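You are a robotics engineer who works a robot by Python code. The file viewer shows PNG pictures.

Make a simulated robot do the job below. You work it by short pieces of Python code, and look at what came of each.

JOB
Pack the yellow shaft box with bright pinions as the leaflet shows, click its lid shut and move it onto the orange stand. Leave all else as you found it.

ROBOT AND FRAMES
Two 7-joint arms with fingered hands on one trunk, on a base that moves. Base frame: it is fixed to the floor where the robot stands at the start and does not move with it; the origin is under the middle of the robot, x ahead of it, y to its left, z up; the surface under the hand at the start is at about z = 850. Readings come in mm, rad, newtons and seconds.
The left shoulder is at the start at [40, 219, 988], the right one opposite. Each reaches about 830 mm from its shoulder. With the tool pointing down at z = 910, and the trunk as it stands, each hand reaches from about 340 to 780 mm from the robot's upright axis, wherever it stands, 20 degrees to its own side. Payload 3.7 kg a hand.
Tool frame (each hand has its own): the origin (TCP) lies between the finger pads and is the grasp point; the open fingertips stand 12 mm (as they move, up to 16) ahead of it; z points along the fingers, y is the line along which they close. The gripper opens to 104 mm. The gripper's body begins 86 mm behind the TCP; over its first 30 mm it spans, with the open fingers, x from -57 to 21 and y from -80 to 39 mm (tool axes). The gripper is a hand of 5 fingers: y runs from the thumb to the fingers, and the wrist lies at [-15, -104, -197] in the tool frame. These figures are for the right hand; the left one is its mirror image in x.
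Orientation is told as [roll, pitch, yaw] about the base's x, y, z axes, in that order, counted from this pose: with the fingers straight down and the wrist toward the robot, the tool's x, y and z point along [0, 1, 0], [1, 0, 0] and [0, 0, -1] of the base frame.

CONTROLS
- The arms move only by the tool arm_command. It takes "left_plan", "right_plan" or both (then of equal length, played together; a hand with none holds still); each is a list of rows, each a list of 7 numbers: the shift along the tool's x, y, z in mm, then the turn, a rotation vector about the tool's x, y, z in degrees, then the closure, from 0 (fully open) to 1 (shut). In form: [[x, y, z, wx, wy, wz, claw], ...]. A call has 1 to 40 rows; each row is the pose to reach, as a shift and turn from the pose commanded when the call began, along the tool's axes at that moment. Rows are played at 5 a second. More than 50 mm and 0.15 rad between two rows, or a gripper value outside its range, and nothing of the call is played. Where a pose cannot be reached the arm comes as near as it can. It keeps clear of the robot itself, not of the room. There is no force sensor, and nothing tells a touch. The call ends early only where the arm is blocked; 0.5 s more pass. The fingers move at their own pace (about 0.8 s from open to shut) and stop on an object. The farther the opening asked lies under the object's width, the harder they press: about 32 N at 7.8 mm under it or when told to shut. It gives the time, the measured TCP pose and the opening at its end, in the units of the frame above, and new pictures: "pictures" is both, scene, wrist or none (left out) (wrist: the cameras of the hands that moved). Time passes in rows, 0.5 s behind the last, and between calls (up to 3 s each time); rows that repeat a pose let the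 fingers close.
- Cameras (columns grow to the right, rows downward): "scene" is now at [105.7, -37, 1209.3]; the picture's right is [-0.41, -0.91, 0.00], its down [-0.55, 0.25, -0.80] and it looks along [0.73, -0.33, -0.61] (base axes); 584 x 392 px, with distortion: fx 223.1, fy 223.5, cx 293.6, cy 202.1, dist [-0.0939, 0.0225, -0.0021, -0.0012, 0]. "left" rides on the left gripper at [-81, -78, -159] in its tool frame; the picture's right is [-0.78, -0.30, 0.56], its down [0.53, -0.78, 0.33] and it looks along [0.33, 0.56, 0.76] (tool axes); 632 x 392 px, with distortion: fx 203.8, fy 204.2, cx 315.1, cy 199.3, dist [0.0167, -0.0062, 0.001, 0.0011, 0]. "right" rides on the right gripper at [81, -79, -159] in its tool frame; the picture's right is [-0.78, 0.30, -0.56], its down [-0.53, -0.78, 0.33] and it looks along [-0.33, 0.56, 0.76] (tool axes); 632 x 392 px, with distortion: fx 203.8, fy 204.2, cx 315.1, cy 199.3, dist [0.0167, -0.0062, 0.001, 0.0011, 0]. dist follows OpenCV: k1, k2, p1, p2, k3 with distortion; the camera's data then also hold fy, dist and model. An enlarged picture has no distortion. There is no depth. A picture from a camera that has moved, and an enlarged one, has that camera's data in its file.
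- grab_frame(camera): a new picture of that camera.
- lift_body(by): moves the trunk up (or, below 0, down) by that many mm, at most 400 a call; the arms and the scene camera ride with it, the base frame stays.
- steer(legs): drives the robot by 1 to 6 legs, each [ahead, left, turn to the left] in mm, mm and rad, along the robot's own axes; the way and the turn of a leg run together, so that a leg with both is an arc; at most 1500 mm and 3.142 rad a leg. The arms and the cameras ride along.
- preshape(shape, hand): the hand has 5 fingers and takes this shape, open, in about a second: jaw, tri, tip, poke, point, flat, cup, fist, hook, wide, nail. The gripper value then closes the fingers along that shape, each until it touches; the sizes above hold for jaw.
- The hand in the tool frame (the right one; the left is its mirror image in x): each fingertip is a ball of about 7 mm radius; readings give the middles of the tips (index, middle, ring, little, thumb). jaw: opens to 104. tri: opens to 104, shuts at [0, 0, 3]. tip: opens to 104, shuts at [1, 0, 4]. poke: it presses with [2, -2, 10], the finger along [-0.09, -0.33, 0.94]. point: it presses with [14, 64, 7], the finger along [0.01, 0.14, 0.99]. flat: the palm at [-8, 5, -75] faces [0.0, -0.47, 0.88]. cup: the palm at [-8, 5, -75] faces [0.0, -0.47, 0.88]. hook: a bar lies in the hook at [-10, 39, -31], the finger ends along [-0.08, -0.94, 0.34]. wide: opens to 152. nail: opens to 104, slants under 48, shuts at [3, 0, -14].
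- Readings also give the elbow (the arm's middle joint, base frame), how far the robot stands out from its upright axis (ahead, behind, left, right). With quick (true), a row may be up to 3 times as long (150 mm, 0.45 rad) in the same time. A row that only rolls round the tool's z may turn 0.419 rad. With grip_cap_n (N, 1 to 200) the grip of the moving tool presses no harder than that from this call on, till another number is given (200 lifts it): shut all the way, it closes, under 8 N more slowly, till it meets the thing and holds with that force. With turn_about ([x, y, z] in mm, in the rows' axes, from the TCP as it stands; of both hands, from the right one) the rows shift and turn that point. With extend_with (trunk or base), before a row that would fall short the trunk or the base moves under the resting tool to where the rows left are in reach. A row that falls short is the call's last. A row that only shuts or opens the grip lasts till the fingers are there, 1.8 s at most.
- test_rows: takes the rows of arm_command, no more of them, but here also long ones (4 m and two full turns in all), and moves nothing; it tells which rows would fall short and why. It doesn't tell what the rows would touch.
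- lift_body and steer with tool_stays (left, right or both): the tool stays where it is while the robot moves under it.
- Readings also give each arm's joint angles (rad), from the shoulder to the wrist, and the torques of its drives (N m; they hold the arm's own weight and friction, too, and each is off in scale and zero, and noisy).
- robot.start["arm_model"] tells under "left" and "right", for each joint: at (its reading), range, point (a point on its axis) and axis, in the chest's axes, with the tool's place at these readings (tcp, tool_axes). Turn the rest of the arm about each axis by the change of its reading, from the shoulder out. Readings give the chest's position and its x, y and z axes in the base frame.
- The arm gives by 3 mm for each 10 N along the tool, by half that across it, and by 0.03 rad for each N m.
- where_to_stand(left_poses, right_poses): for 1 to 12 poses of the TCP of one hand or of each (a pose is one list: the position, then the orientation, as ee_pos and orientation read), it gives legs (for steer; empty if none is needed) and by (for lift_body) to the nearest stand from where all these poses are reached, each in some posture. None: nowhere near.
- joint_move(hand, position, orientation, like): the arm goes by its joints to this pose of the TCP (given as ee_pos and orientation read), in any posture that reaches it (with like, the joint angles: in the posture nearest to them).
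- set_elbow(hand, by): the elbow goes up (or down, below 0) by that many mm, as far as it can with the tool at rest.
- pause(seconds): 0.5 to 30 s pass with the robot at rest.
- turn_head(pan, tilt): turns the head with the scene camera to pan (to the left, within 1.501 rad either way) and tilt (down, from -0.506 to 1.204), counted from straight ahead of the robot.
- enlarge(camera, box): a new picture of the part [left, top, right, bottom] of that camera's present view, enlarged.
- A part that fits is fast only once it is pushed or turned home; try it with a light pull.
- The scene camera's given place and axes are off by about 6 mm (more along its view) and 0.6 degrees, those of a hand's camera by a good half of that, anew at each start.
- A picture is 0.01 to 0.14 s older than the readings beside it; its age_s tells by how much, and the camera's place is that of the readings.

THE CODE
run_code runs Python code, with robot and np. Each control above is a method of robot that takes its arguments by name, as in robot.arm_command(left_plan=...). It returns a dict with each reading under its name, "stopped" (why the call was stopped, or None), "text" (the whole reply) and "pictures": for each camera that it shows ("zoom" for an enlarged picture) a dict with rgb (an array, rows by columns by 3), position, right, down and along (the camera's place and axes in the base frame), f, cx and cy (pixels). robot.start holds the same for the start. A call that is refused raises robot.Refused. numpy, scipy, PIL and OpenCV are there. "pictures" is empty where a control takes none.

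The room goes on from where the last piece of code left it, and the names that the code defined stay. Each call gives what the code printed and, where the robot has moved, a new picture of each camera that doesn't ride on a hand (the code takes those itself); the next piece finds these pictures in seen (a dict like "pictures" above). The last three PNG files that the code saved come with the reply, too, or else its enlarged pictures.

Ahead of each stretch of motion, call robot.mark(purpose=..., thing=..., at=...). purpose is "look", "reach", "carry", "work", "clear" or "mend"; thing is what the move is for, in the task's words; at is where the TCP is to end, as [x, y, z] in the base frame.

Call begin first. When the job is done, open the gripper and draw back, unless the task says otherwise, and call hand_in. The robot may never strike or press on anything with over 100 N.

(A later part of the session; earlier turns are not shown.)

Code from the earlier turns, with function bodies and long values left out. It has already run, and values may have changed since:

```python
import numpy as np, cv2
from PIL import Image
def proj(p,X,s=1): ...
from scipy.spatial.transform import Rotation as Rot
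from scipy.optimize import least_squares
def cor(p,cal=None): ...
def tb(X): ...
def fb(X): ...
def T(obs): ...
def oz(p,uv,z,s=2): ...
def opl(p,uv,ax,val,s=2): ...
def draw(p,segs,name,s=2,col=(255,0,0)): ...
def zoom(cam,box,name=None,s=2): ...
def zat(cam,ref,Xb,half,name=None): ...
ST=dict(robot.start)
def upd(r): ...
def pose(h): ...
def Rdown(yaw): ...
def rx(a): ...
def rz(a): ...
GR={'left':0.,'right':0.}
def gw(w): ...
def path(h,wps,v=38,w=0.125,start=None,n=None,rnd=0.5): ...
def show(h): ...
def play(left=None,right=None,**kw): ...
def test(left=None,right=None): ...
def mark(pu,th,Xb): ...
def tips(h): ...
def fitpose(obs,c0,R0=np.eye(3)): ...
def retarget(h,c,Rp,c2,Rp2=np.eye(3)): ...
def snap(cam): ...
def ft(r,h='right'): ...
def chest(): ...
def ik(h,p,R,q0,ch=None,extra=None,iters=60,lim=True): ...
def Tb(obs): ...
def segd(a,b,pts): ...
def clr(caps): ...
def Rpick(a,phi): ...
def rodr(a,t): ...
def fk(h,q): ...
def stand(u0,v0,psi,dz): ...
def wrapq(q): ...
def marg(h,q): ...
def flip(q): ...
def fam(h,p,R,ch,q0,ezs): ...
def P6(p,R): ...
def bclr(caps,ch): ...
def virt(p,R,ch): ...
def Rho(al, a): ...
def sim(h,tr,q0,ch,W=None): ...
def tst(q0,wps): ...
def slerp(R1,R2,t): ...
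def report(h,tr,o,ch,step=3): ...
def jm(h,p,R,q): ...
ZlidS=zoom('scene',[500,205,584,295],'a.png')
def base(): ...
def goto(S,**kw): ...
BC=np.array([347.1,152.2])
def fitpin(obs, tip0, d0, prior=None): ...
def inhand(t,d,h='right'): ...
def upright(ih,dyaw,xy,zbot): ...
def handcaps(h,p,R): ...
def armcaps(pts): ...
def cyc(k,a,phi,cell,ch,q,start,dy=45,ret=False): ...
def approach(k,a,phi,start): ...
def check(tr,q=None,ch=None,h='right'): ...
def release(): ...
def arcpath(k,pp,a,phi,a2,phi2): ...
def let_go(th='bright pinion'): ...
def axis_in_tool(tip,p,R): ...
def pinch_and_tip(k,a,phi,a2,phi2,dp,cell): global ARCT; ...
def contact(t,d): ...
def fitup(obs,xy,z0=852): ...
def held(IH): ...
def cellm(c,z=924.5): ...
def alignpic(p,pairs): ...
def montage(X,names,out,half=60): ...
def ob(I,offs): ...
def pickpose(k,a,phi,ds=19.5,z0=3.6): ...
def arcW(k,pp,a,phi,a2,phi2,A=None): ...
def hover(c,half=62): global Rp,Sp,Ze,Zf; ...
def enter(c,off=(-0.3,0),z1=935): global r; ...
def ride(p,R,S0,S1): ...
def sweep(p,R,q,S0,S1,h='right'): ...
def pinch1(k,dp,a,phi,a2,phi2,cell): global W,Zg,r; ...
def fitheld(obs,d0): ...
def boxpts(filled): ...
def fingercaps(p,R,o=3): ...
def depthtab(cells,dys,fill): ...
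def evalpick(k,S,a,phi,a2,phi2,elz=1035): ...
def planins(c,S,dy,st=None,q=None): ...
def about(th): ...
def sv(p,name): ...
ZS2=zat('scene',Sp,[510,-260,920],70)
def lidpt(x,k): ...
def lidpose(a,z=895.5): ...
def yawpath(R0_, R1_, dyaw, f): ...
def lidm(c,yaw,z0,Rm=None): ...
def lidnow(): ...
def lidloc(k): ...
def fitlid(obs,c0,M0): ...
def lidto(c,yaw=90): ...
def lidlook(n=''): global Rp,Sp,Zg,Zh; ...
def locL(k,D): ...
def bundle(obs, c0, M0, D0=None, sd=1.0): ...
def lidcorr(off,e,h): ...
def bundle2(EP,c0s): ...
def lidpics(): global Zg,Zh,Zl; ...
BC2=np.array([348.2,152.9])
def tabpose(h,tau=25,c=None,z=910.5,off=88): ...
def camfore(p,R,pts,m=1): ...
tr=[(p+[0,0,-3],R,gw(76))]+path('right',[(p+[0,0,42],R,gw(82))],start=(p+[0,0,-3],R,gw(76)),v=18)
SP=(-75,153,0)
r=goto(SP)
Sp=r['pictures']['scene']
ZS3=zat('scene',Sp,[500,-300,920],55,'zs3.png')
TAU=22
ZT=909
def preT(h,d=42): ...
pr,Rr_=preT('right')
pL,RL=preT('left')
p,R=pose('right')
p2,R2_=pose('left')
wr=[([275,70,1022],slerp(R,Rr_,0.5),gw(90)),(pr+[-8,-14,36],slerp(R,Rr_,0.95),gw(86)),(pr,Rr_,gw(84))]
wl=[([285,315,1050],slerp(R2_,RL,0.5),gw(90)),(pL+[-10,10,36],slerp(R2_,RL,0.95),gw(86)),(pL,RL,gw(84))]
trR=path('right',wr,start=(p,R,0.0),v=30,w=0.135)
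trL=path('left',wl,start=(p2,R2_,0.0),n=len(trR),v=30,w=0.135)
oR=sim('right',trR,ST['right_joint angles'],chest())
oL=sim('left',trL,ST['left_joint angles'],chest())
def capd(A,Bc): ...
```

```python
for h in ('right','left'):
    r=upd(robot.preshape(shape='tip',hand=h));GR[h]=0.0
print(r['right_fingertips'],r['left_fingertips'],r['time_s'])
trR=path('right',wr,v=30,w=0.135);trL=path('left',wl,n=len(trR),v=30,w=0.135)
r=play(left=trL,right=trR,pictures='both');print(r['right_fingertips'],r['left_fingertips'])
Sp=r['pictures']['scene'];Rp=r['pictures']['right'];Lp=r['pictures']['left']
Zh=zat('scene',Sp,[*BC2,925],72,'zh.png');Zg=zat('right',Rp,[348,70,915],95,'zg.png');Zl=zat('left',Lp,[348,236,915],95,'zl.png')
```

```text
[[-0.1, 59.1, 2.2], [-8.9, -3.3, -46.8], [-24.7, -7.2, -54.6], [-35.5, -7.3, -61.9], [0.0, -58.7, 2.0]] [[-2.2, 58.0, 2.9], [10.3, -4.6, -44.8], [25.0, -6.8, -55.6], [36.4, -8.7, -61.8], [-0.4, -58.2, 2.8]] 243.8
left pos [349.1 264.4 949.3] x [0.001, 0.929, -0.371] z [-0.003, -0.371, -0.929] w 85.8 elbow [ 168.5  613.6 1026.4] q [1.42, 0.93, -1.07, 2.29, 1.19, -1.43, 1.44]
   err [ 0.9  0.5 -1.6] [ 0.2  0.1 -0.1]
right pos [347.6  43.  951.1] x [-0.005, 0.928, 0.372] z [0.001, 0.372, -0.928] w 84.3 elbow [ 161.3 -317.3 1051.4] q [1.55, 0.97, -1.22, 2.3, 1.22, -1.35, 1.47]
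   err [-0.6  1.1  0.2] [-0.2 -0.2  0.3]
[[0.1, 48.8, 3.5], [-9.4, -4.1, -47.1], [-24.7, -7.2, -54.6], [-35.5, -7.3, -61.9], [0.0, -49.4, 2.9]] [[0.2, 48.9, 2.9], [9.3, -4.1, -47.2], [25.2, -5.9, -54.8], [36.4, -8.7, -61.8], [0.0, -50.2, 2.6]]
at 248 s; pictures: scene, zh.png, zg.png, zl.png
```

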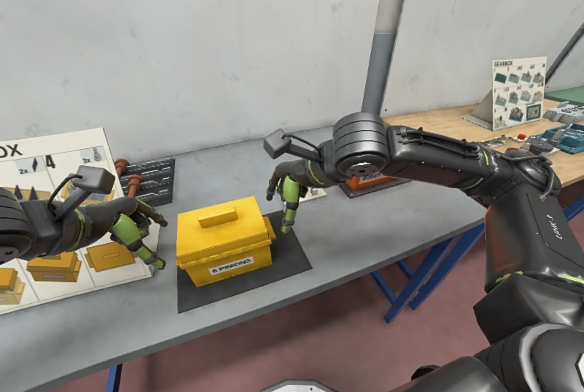

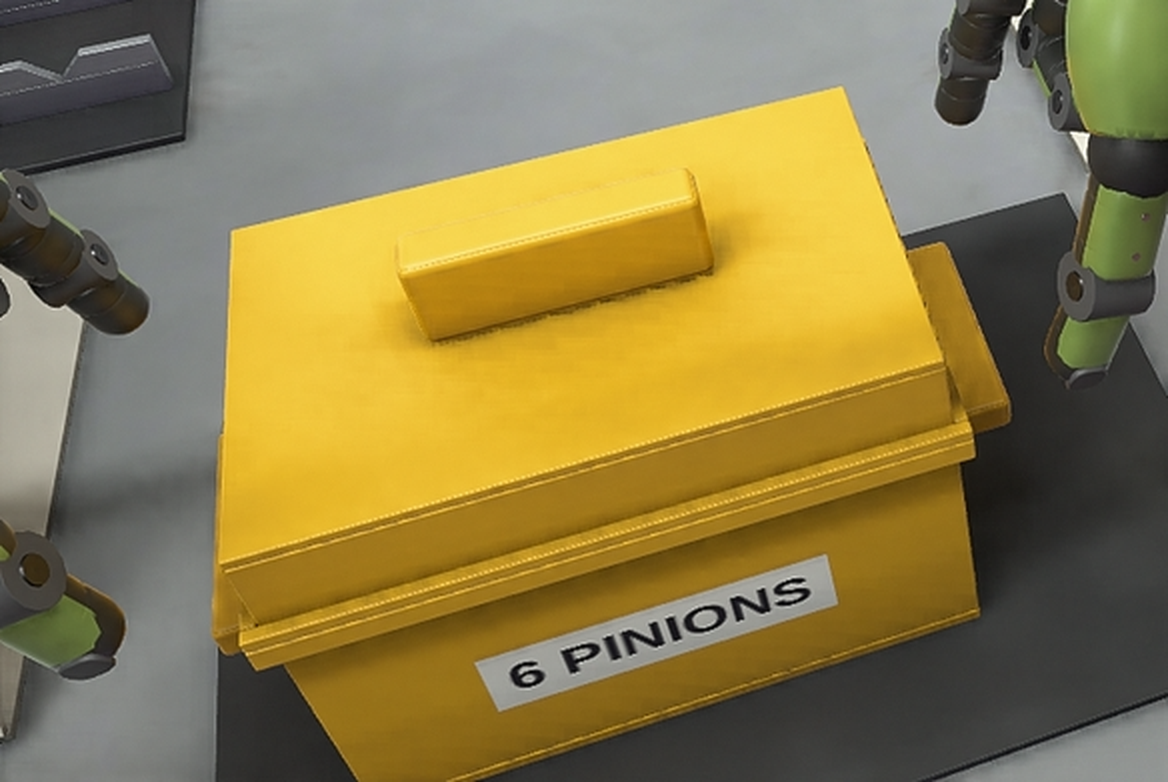

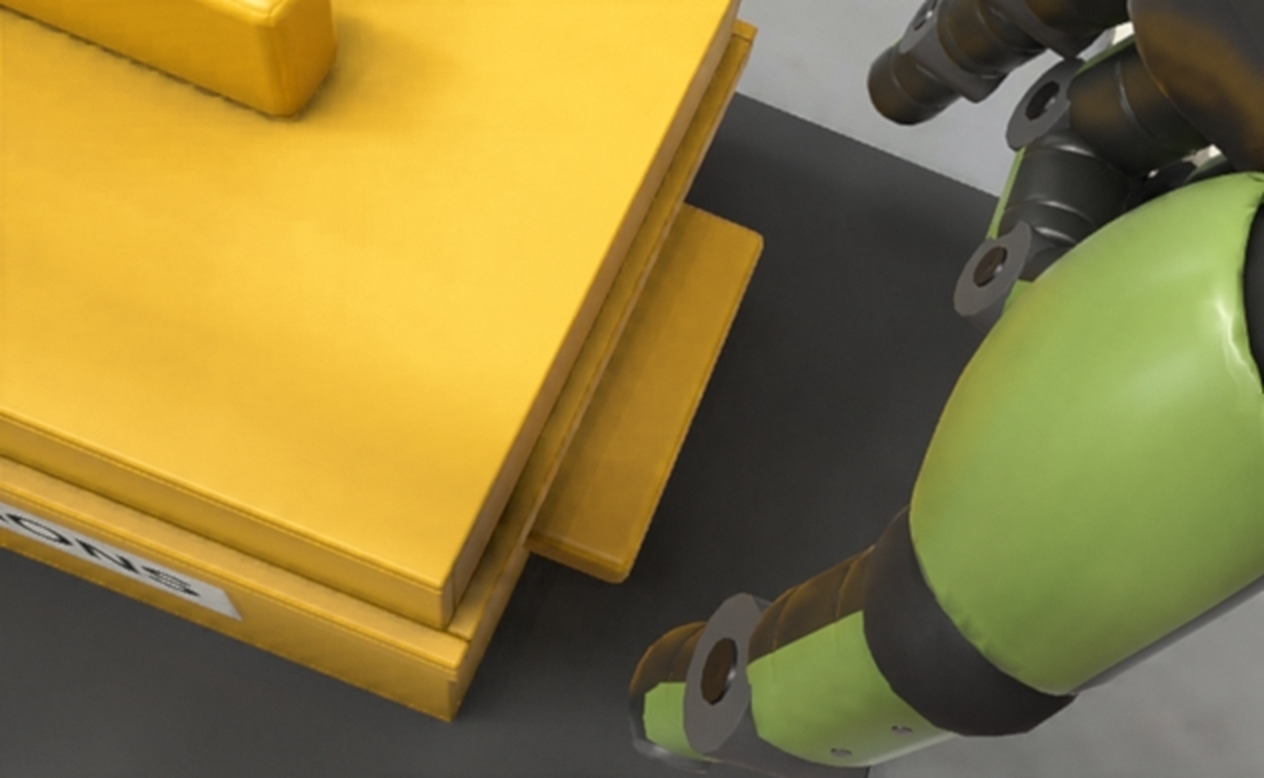

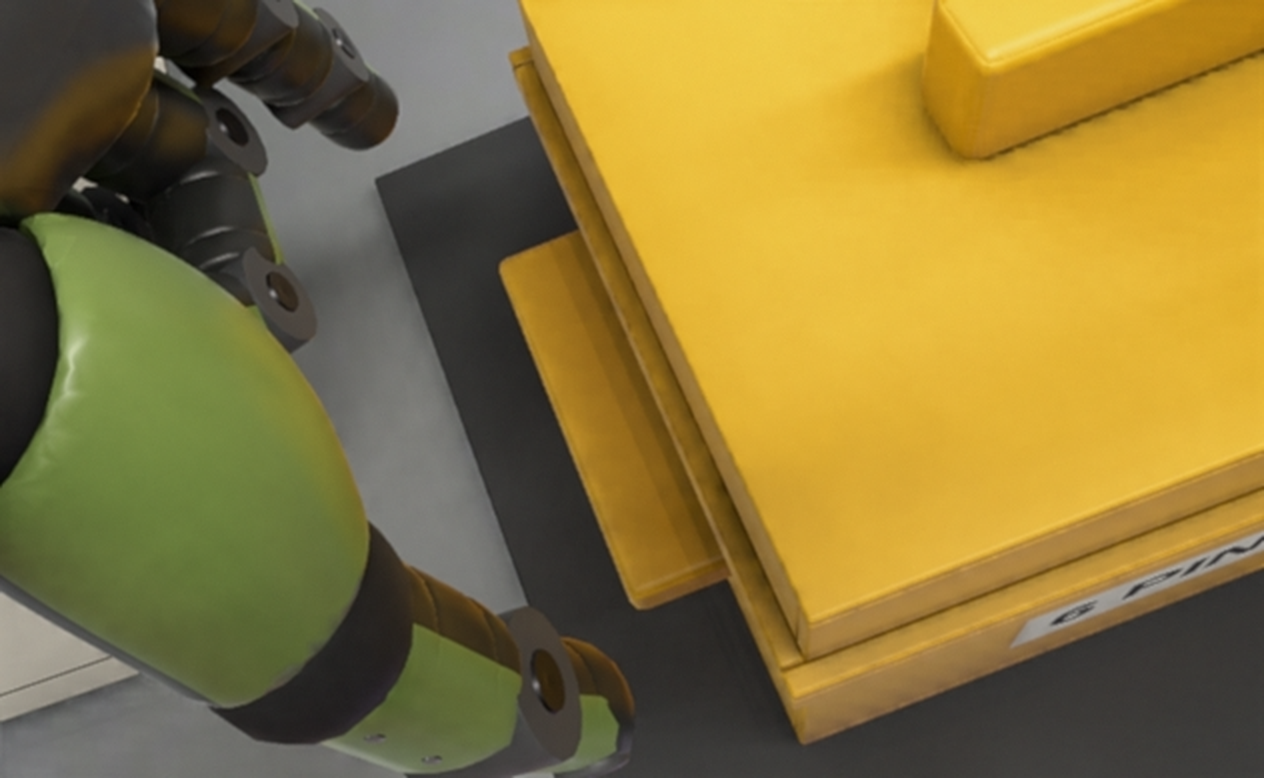

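```python
def locB(k,D):
    a,o,zt,zb=D;sx,sy,t=k;L,Wd=78,52.5
    x_,y_,z={'t':(L,Wd,79-7+33.1),'f':(L+3.7,Wd+3.7,72),'s':(L+3.7,Wd+3.7,82.4),'b':(L,Wd,0),'T':(o,a,zt),'B':(o,a,zb)}[t];return np.array([sx*x_,sy*y_,z])
def fitbox(obs,c0,D0,free=True,sc=2.5):
    qs=[cor(p_) for p_,_ in obs];n=len(obs)
    def f(x,sh=False):
        M=Rot.from_rotvec(np.radians(x[3:6])).as_matrix()@rz(90);out=[]
        for i,(q,(p_,L_)) in enumerate(zip(qs,obs)):
            dx=x[10+6*i:16+6*i];Rc=Rot.from_rotvec(np.radians(dx[3:])).as_matrix();o=tb(q['position'])
            Xs=np.array([x[:3]+M@locB(k,x[6:10]) for k,uv in L_])
            out+=list(((proj(q,fb(o+(Xs-o-dx[:3])@Rc.T),2)-np.array([uv for k,uv in L_]))/1.5).ravel())
        if sh: return np.array(out)
        for i in range(n): out+=list(x[10+6*i:13+6*i]/sc)+list(x[13+6*i:16+6*i]/0.3)
        return np.array(out+list((x[6:10]-D0)/(5 if free else 0.05)))
    s=least_squares(f,np.r_[c0,.01,.01,.01,D0,np.zeros(6*n)+.01],loss='soft_l1',f_scale=1.5);x=s.x
    print('box bottom centre',np.round(x[:3],1).tolist(),'tilt/yaw',np.round(x[3:6],2).tolist(),'tab',np.round(x[6:10],1).tolist(),'rms',(f(x,True)*1.5).std().round(1))
    for i,q in enumerate(qs):
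        dx=x[10+6*i:16+6*i];o=tb(q['position']);X=x[:3]+[0,0,60];print('  ',obs[i][0]['cam'],'sees it shifted by',np.round(o+Rot.from_rotvec(np.radians(dx[3:])).as_matrix()@(X-o-dx[:3])-X,1))
    return x
obs=[(Zh,[((1,-1,'t'),(231,231)),((-1,-1,'t'),(843,87)),((-1,1,'t'),(942,360)),((1,1,'t'),(219,563)),((-1,1,'f'),(975,457)),((1,1,'f'),(255,670)),((-1,1,'b'),(980,615)),((-1,-1,'T'),(945,241)),((-1,1,'T'),(1010,402)),((-1,1,'B'),(1012,424)),((1,1,'T'),(212,637)),((1,1,'B'),(224,656))]),
(Zg,[((-1,1,'t'),(441,588)),((-1,1,'s'),(457,667)),((-1,-1,'s'),(757,30)),((-1,1,'b'),(450,722)),((-1,-1,'T'),(766,236)),((-1,1,'T'),(630,572)),((-1,1,'B'),(620,585))]),
(Zl,[((1,1,'t'),(808,623)),((1,1,'s'),(790,699)),((1,-1,'s'),(509,54)),((1,1,'b'),(804,743)),((1,-1,'T'),(498,261)),((1,1,'T'),(630,597)),((1,1,'B'),(640,611))])]
x=fitbox(obs,np.r_[BC2,851.7],np.array([32,96.5,62,53.]));TABD=x[6:10].copy();XB=x[:3].copy()
for P_,h in((Zg,'right'),(Zl,'left')): draw(P_,[[t_] for t_ in tips(h)[[0,4]]],h+'.png')
```

```text
box bottom centre [348.7, 153.3, 853.0] tilt/yaw [-0.04, 0.15, -0.33] tab [31.6, 96.9, 58.1, 49.0] rms 1.2
   scene sees it shifted by [-1.3  0.2  0.3]
   right sees it shifted by [ 0.8  1.6 -1.5]
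   left sees it shifted by [ 0.3 -1.6  1. ]
at 248 s; pictures: right.png, left.png
```

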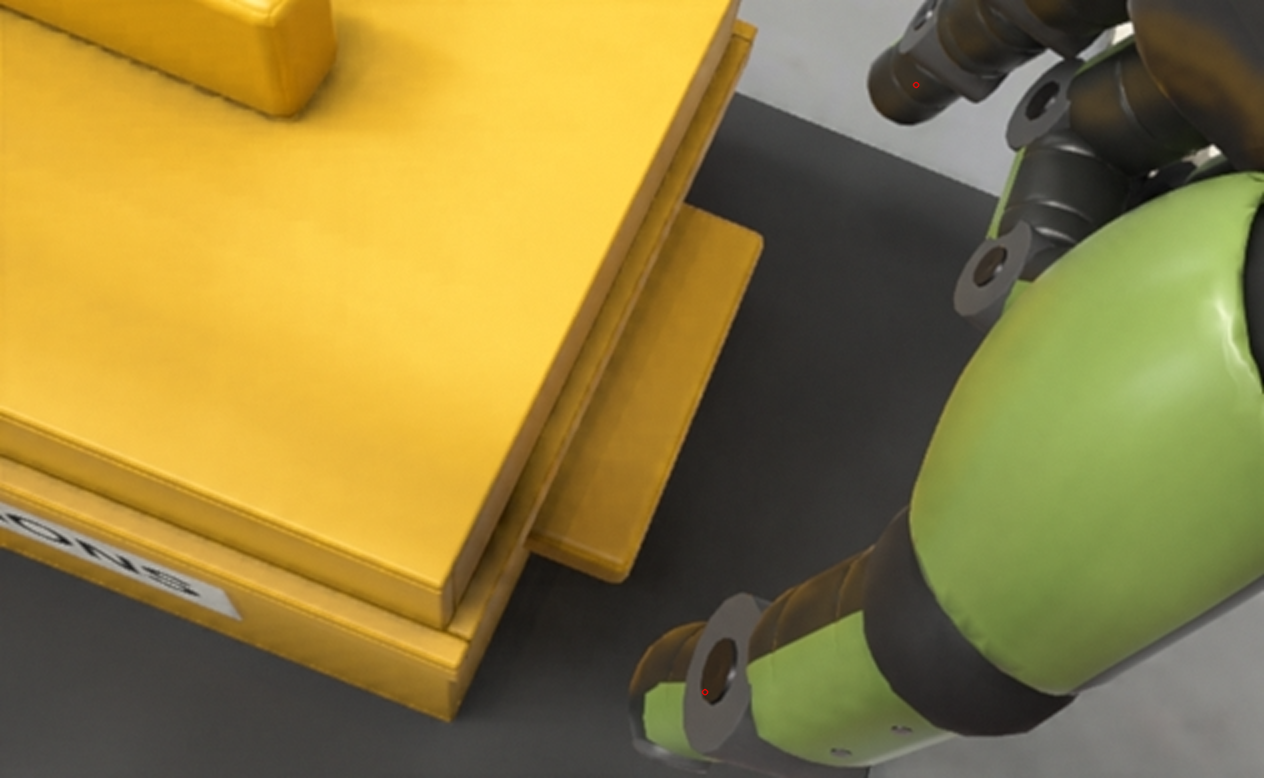

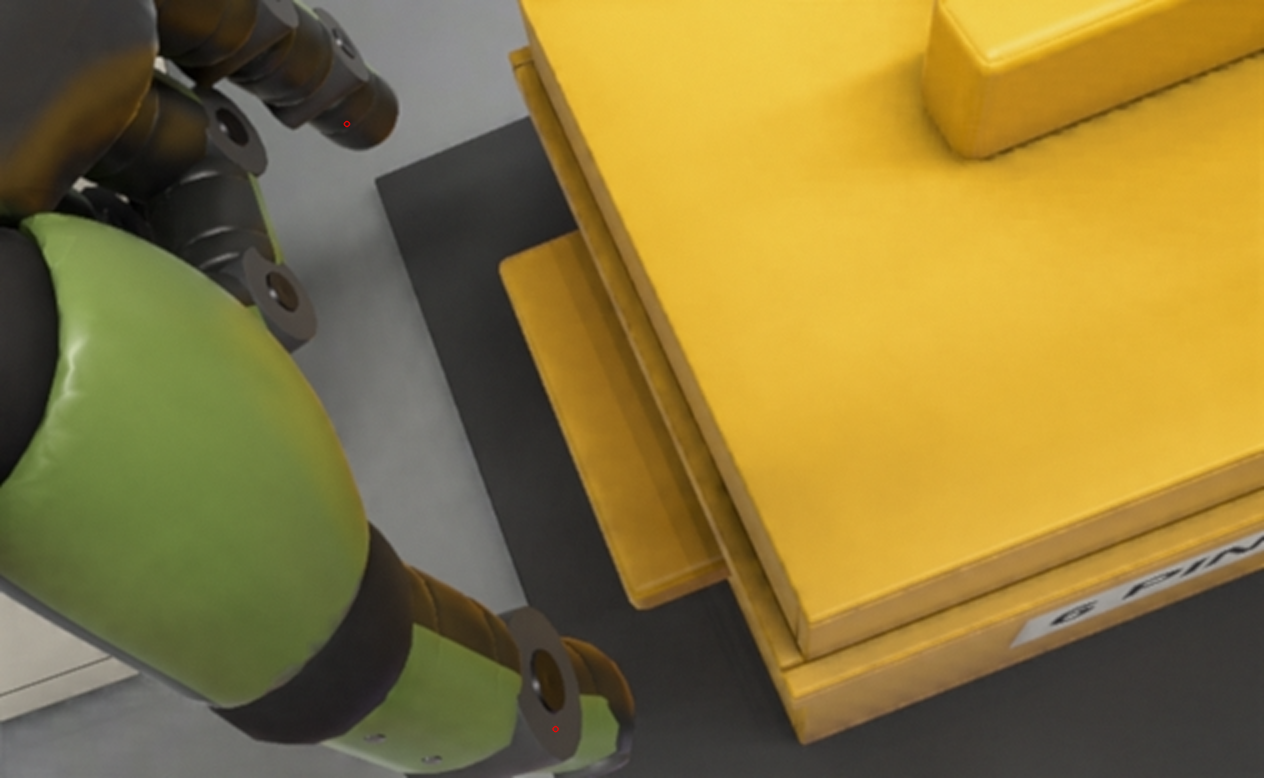

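```python
BC2=np.array([348.6,153.3])
def tabpose(h,tau=22,c=None,z=904.3,off=87.3):
    s=1 if h=='right' else -1;c=BC2 if c is None else c
    R=rx(s*tau)@Rdown(0);return np.array([c[0],c[1]-s*off,z])-R@np.array([0,0,3.3]),R
(pr,Rr_),(pL,RL)=tabpose('right'),tabpose('left')
trR=path('right',[(pr-12*Rr_[:,2]+[0,-1.5,0],Rr_,gw(79)),(pr,Rr_,gw(76))],v=15);trL=path('left',[(pL-12*RL[:,2]+[0,1.5,0],RL,gw(79)),(pL,RL,gw(76))],n=len(trR),v=15)
check(trL,h='left')
r=play(left=trL,right=trR,pictures='both');print(tips('right')[[0,4]],tips('left')[[0,4]])
def tabpics(dz=0,c=None):
    global Zh,Zg,Zl
    c=BC2 if c is None else c
    Zh=zat('scene',r['pictures']['scene'],[*c,915+dz],76,'zh.png');Zg=zat('right',r['pictures']['right'],[c[0],c[1]-85,912+dz],85,'zg.png');Zl=zat('left',r['pictures']['left'],[c[0],c[1]+85,912+dz],85,'zl.png')
tabpics()
```

```text
n 5 arm 167@4 hand 18@4 err 0.000 marg 0.20 q4min 2.29 elz 1004-1023 tops 149 cf -15 body 165
left pos [348.9 241.5 907.7] x [0.001, 0.928, -0.374] z [0.003, -0.374, -0.928] w 74.8 elbow [ 181.   603.  1007.5] q [1.32, 0.88, -1.15, 2.33, 1.01, -1.4, 1.52]
   err [ 0.3 -0.3  0.3] [ 0.1 -0.2  0. ]
right pos [348.3  64.6 907.2] x [0.005, 0.928, 0.374] z [-0.0, 0.374, -0.928] w 76.2 elbow [ 176.6 -304.5 1031.2] q [1.46, 0.91, -1.31, 2.33, 1.04, -1.31, 1.57]
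   err [-0.3 -0.2 -0.2] [-0.1  0.1 -0.3]
[[393.3  65.9 903.3]
 [302.   65.7 905.1]] [[394.1 240.  903.9]
 [303.  240.4 905. ]]
at 249 s; pictures: scene, zh.png, zg.png, zl.png
```

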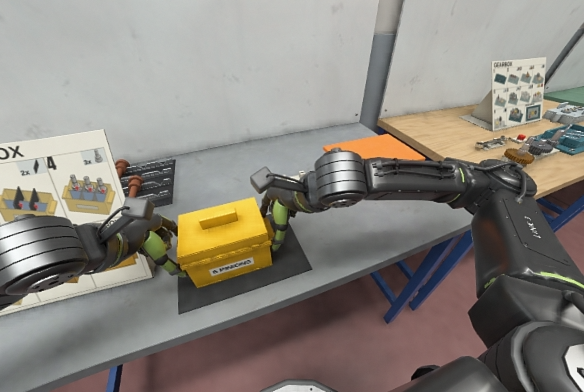

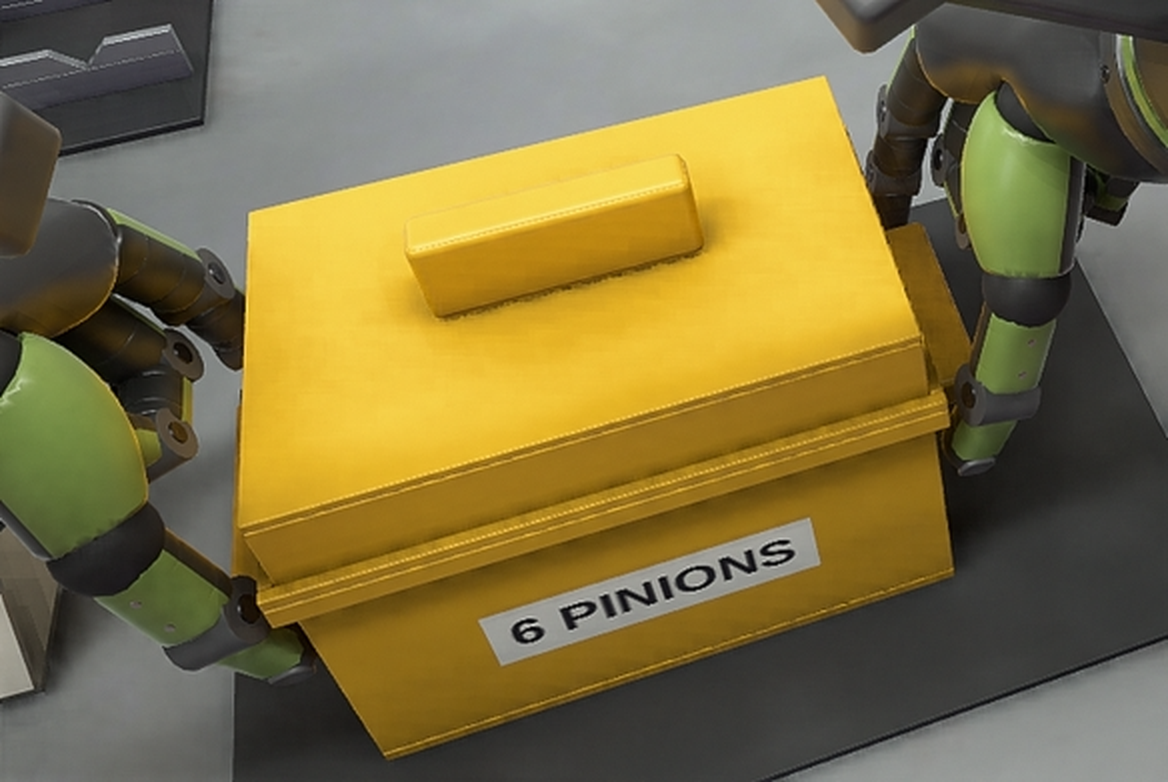

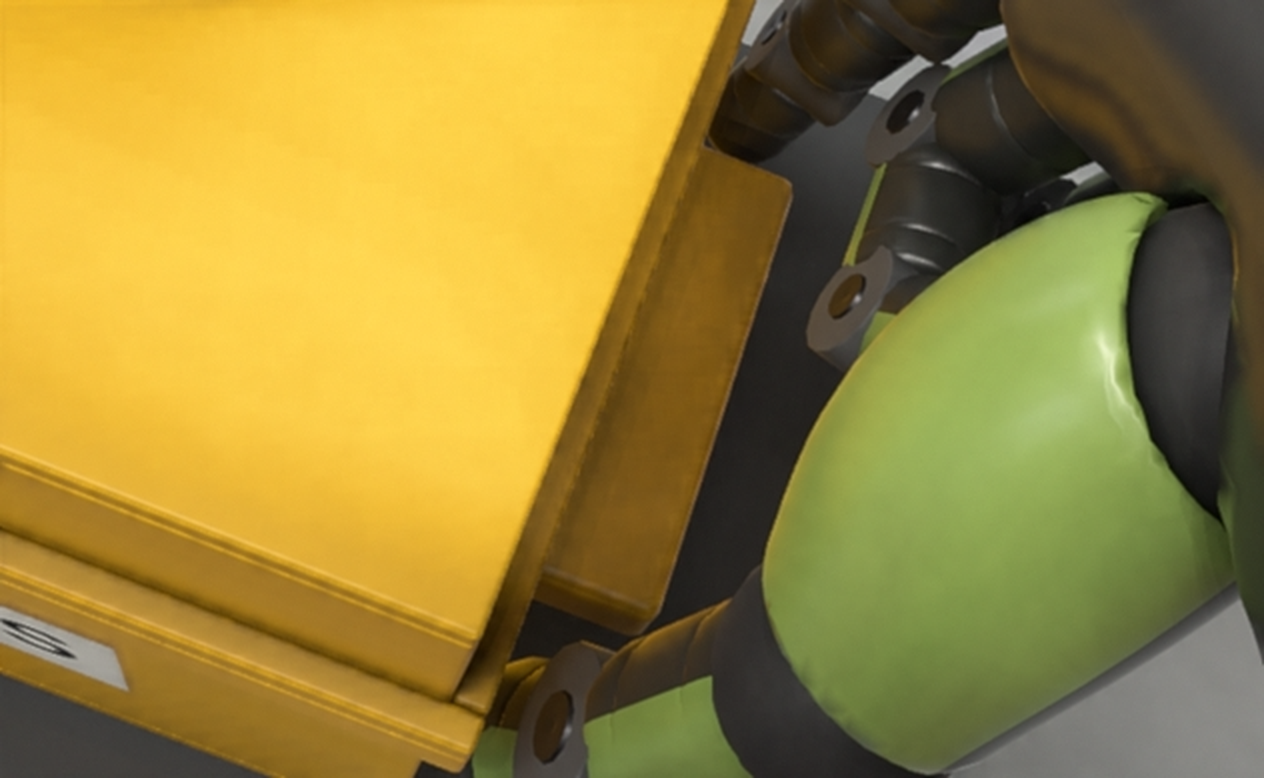

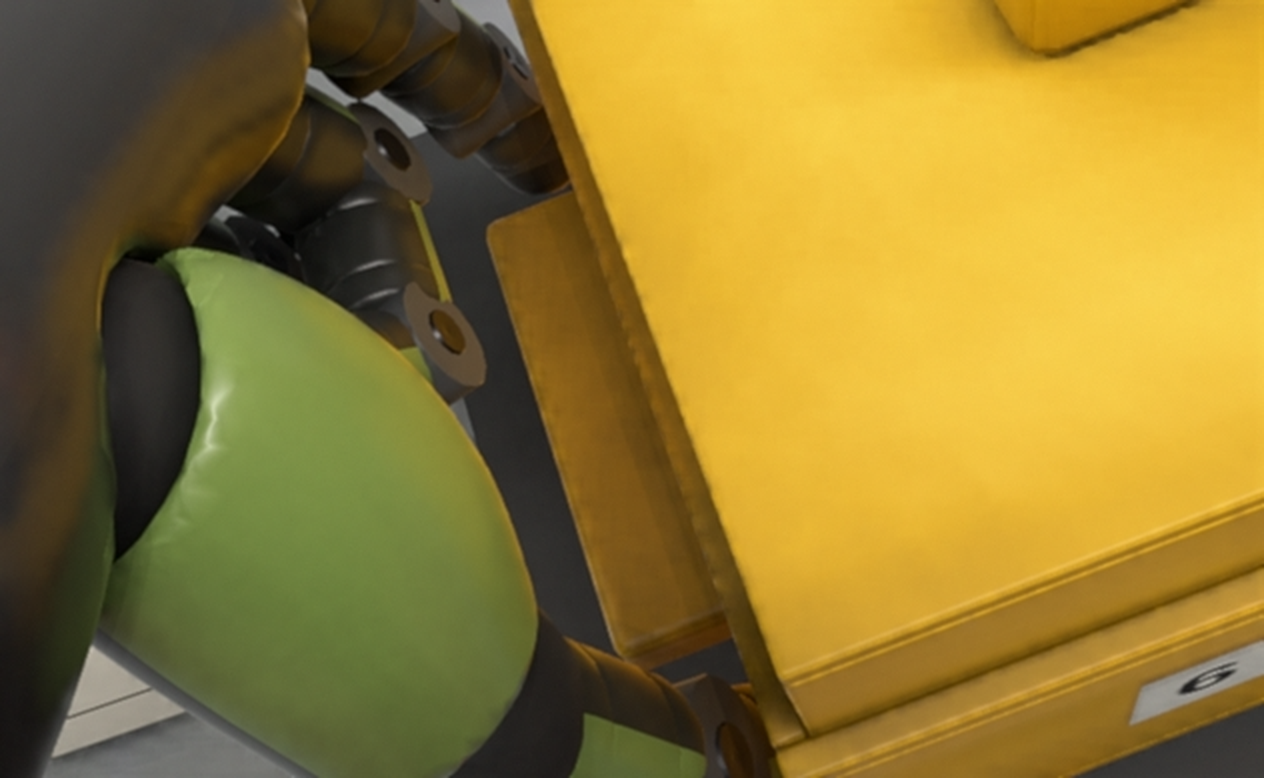

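```python
(p,R),(p2,R2_)=pose('right'),pose('left')
r=play(right=[(p,R,1.0)],left=[(p2,R2_,1.0)],grip_cap_n=28,pictures='both')
print(r['right_fingertips'][0],r['right_fingertips'][4],r['left_fingertips'][0],r['left_fingertips'][4]);print(r['right_joint torques'],r['left_joint torques'])
tabpics();Zg0,Zl0=Zg,Zl
```

```text
left pos [348.5 241.4 908.1] x [-0.0, 0.927, -0.375] z [0.003, -0.375, -0.927] w 52.2 elbow [ 181.   603.  1007.5] q [1.32, 0.88, -1.15, 2.33, 1.02, -1.4, 1.52]
   err [-0.4 -0.1  0.4] [-0.1 -0.   0.1]
right pos [348.   64.2 907.4] x [0.006, 0.928, 0.374] z [-0.002, 0.374, -0.928] w 52.9 elbow [ 175.5 -309.1 1032.6] q [1.46, 0.91, -1.31, 2.32, 1.04, -1.31, 1.57]
   err [-0.3 -0.4  0.2] [0.  0.1 0. ]
[1.6, 36.4, 4.4] [0.2, -36.2, 3.2] [0.0, 34.2, 3.8] [0.5, -36.5, 2.6]
[13.31, 1.42, 6.91, 0.28, -1.12, 0.61, -0.17] [14.13, 2.1, 7.04, 0.21, -1.18, 0.17, -0.02]
at 251 s; pictures: scene, zh.png, zg.png, zl.png
```

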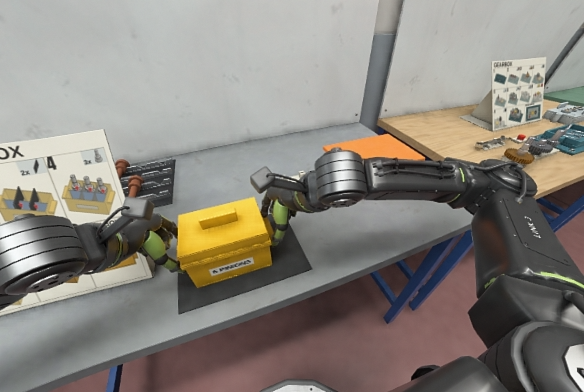

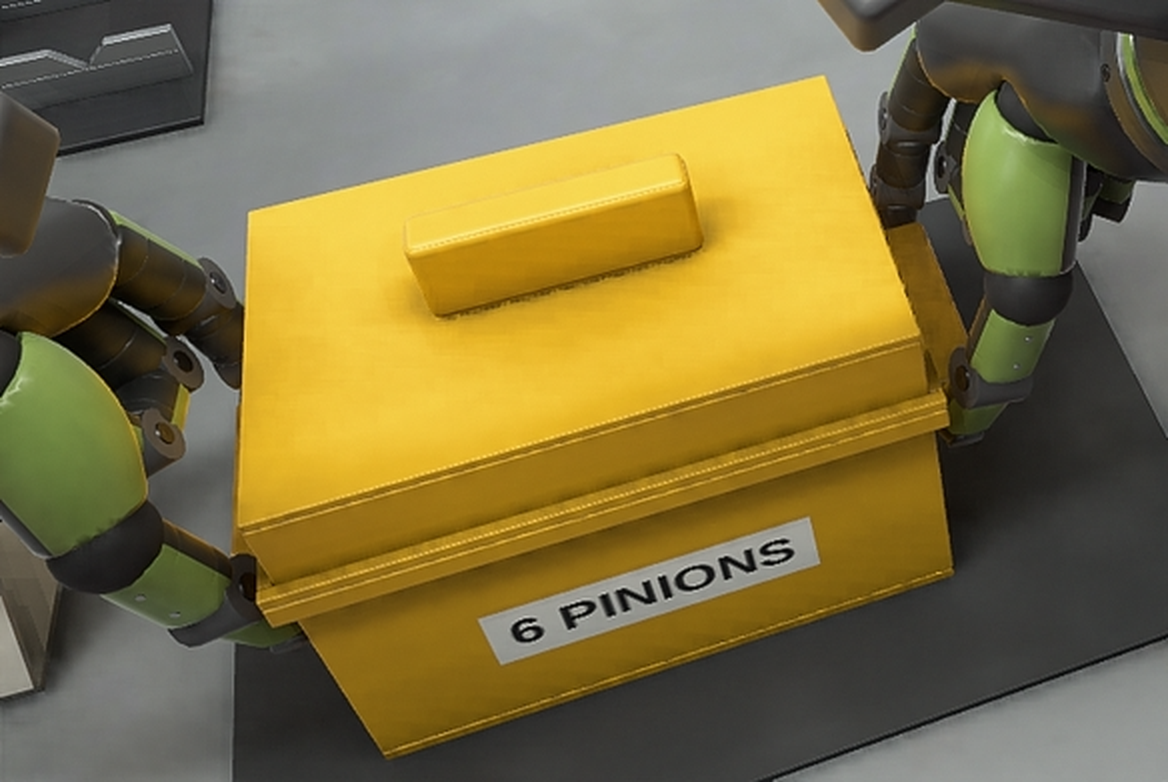

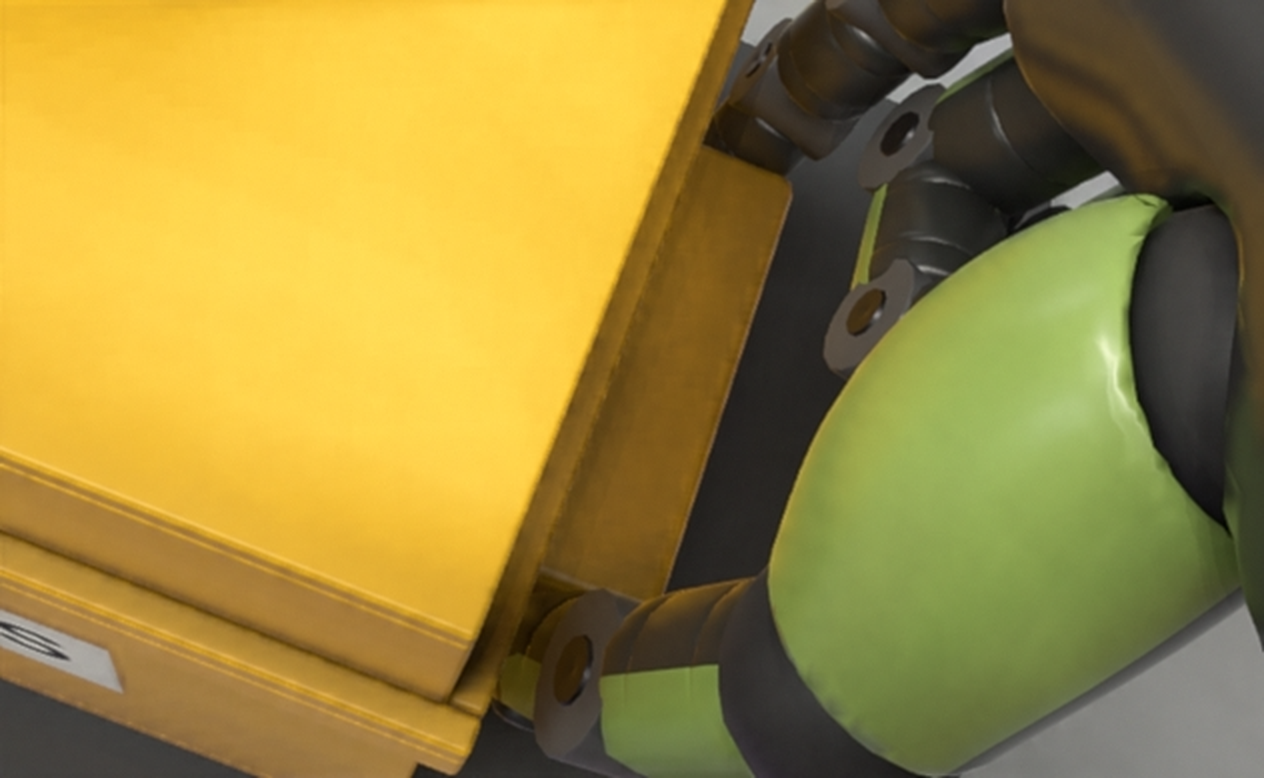

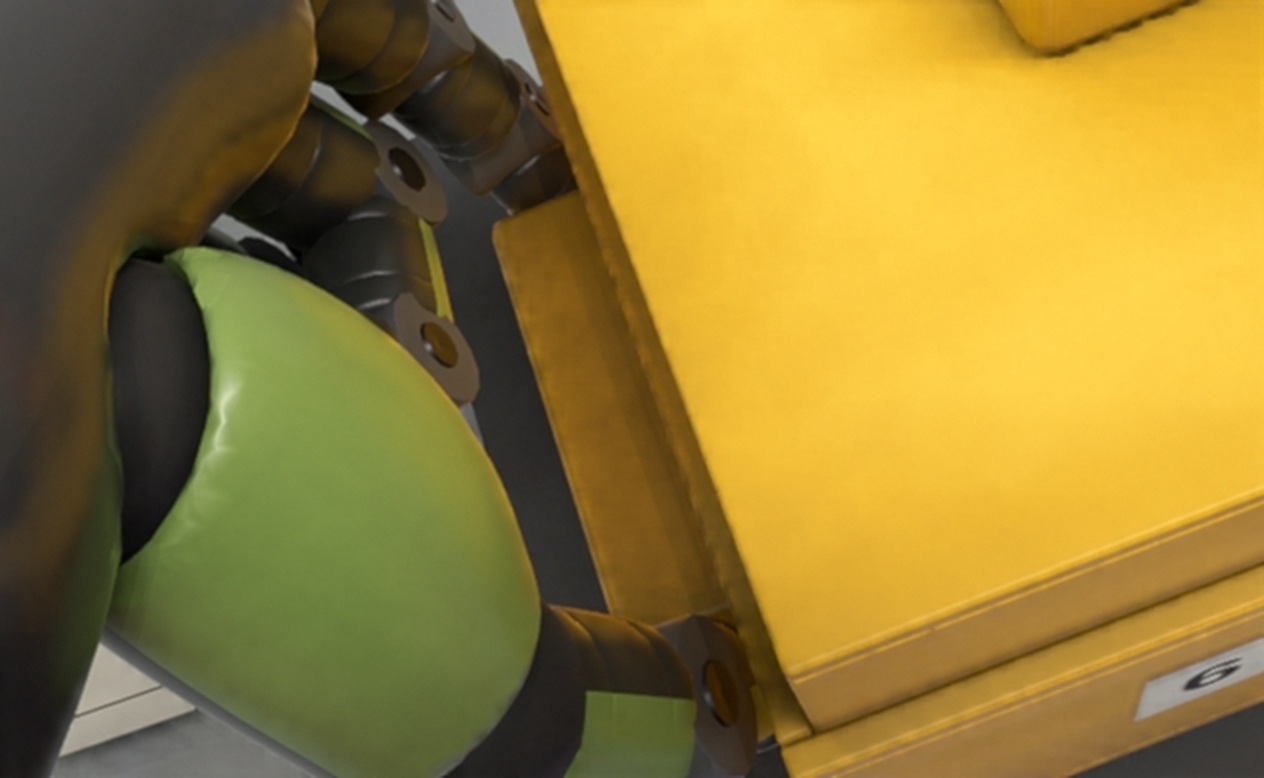

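```python
(p,R),(p2,R2_)=pose('right'),pose('left')
mark('carry','yellow shaft box',[499.5,-304.5-88,993])
zs=(2,6,11,15,17)
r=play(right=[(p+[0,0,z],R,1.0) for z in zs],left=[(p2+[0,0,z],R2_,1.0) for z in zs],pictures='both')
print(r['right_fingertips'][0],r['right_fingertips'][4],r['left_fingertips'][0],r['left_fingertips'][4]);print(r['right_joint torques'],r['left_joint torques'])
def same(P0,cam,name):
    # the same crop as before, to compare directly
    return zoom(cam,P0['box'],name)
tabpics(dz=pose('right')[0][2]-p[2])
```

```text
left pos [351.1 239.5 925.6] x [0.0, 0.928, -0.374] z [0.002, -0.374, -0.928] w 49.9 elbow [ 186.1  600.5 1014.7] q [1.36, 0.86, -1.12, 2.32, 1.07, -1.44, 1.52]
   err [ 2.5 -1.9  0.5] [ 0.1  0.1 -0.1]
right pos [349.5  63.7 923.6] x [0.007, 0.926, 0.377] z [-0.003, 0.377, -0.926] w 50.8 elbow [ 175.9 -301.4 1043.3] q [1.5, 0.91, -1.28, 2.32, 1.1, -1.34, 1.56]
   err [ 1.5 -0.4 -0.8] [ 0.2  0.1 -0.1]
[1.6, 36.4, 4.4] [0.2, -36.2, 3.2] [1.4, 34.4, 4.6] [0.7, -37.0, 2.5]
[17.75, 0.94, 11.97, -0.39, -1.86, 1.52, -0.07] [19.97, 1.28, 11.83, -0.08, -2.4, 1.31, 0.23]
at 252 s; pictures: scene, zh.png, zg.png, zl.png
```

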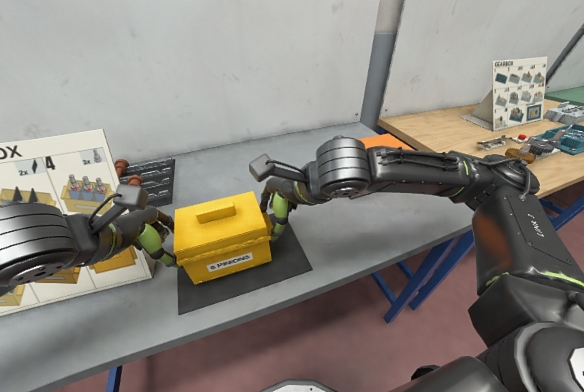

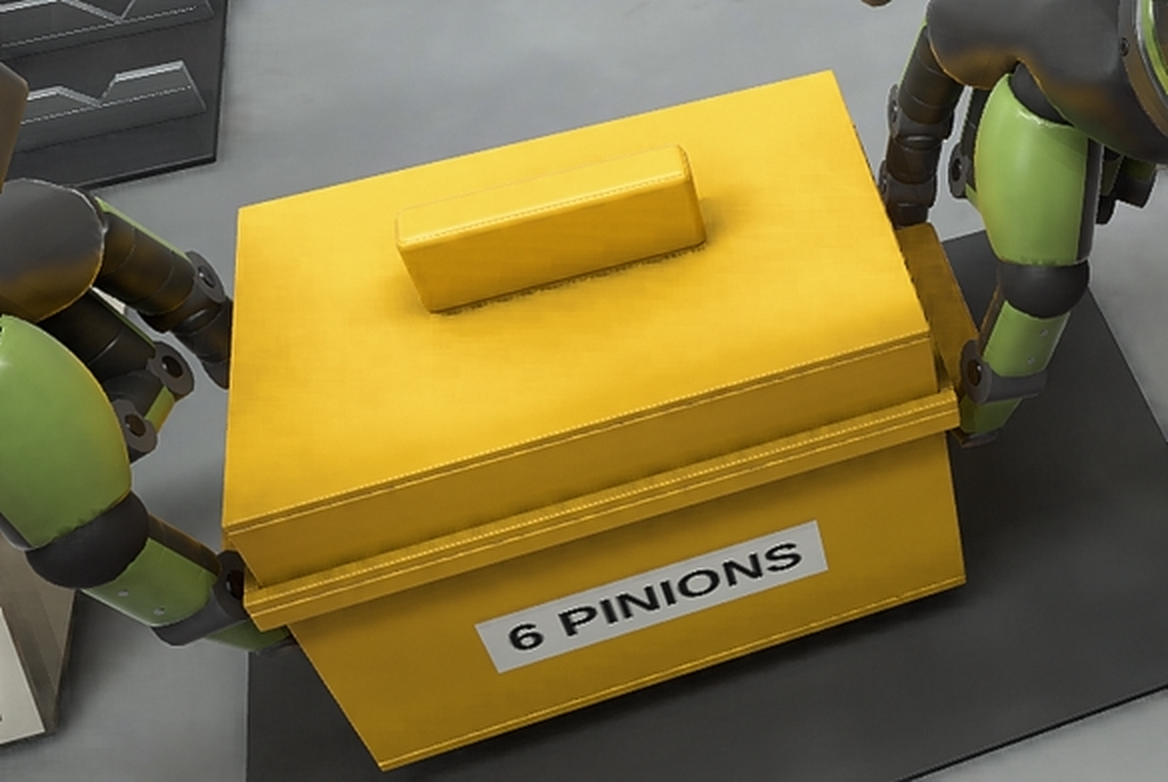

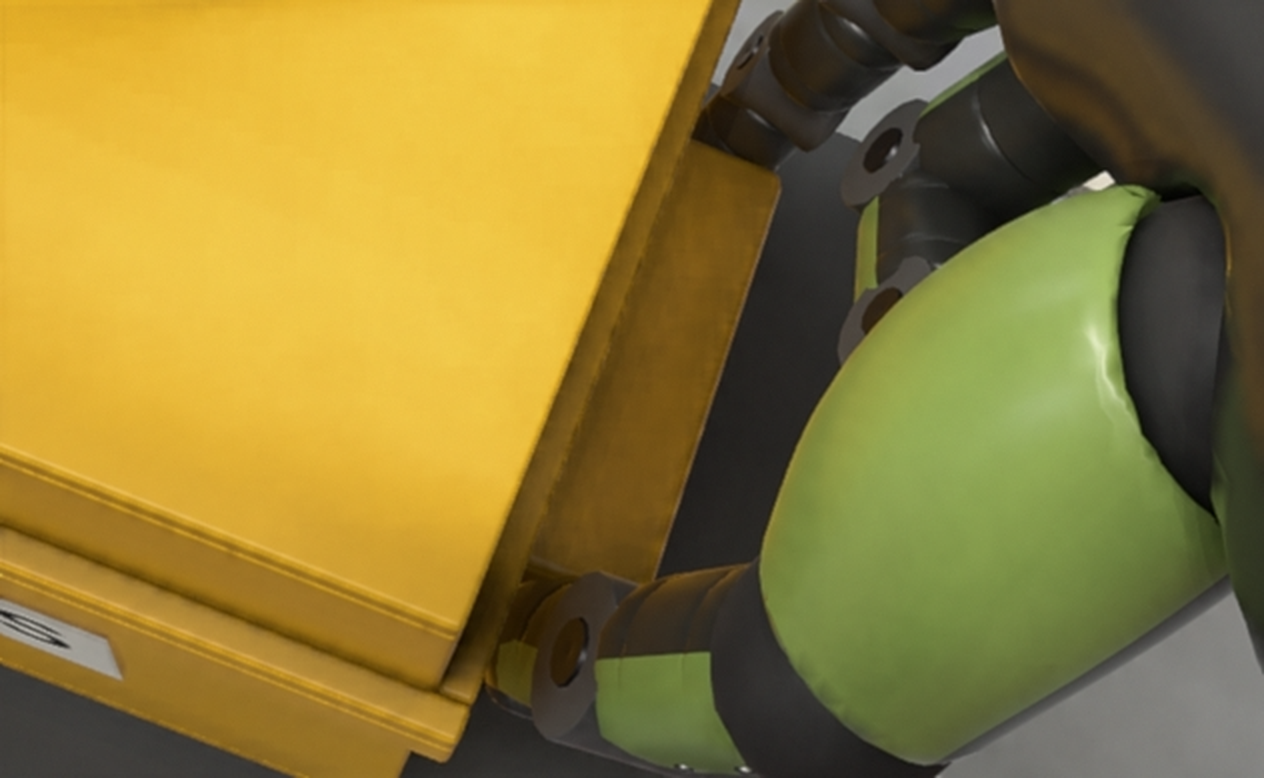

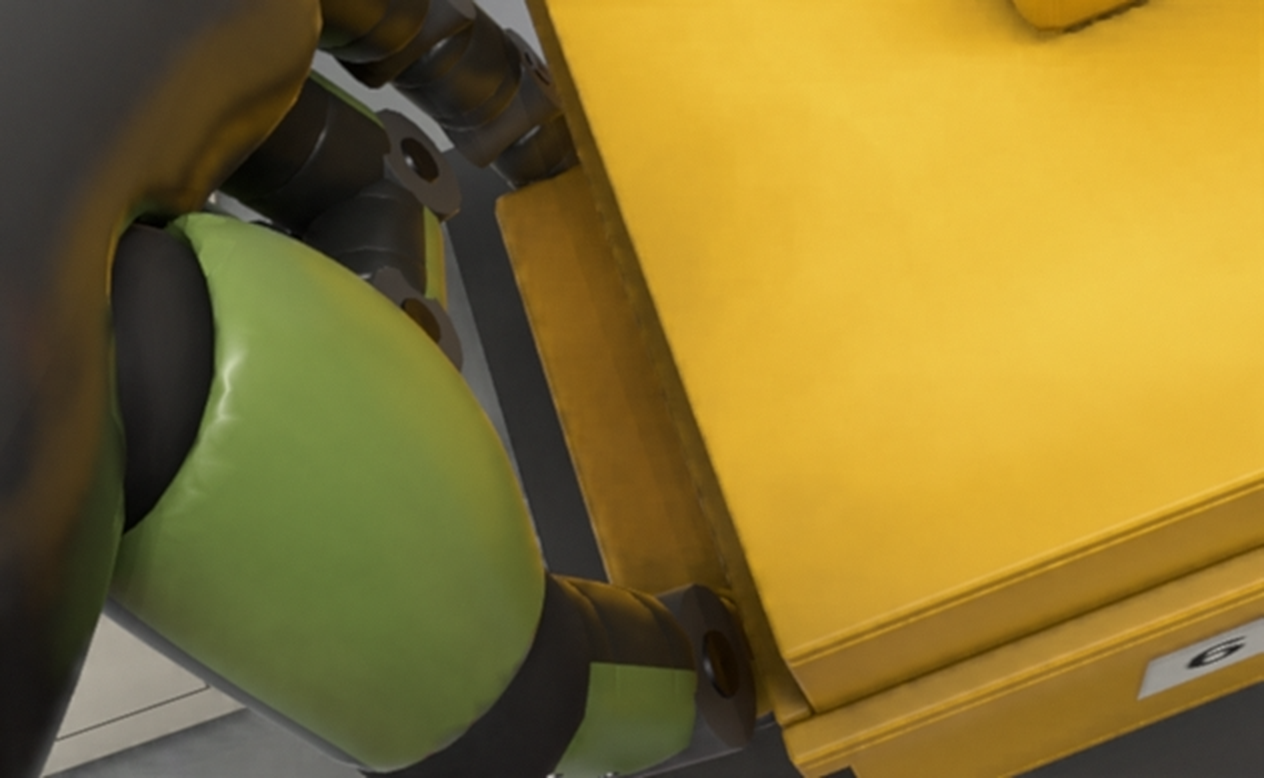

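```python
def relcrop(cam,h,name):
    p,R=pose(h);P=snap(cam);return zat(cam,P,p+R@np.array([0,0,0]),85,name)
BOXR=None
ZgA=zoom('right',[240,160,410,265]);ZlA=zoom('left',[222,160,392,265])
r=upd(robot.lift_body(by=88));show('right');show('left');print(r['stopped'],r['time_s'])
ZgB=zoom('right',[240,160,410,265]);ZlB=zoom('left',[222,160,392,265])
def cmp(name,*ps): Image.fromarray(np.vstack([np.hstack([a['rgb'],b['rgb']]) for a,b in ps])).save(name)
cmp('c.png',(ZlA,ZgA),(ZlB,ZgB))
def shift(a,b,box):
    g=lambda p_:cv2.cvtColor(p_['rgb'],cv2.COLOR_RGB2GRAY).astype(np.float32)[box[1]:box[3],box[0]:box[2]]
    A=g(a);w=cv2.createHanningWindow(A.shape[::-1],cv2.CV_32F);return np.round(cv2.phaseCorrelate(A,g(b),w)[0],1)
print(shift(ZgA,ZgB,(140,270,270,390)),shift(ZlA,ZlB,(370,270,500,390)))
print(r['right_fingertips'][0],r['right_fingertips'][4],r['left_fingertips'][0],r['left_fingertips'][4])
```

```text
right pos [ 348.7   62.3 1011.1] x [0.007, 0.926, 0.377] z [-0.003, 0.377, -0.926] w 50.2 elbow [ 175.4 -302.3 1127.9] q [1.52, 0.91, -1.27, 2.32, 1.12, -1.34, 1.56]
left pos [ 350.5  241.4 1011.4] x [-0.0, 0.927, -0.376] z [-0.001, -0.376, -0.927] w 49.9 elbow [ 186.   600.5 1101.2] q [1.38, 0.86, -1.12, 2.31, 1.09, -1.44, 1.52]
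None 253.8
[-3.2 -0.2] [0.6 1.6]
[1.5, 34.5, 3.4] [0.4, -37.4, 3.2] [1.4, 34.4, 4.6] [0.7, -37.0, 2.5]
at 254 s; pictures: scene, c.png
```

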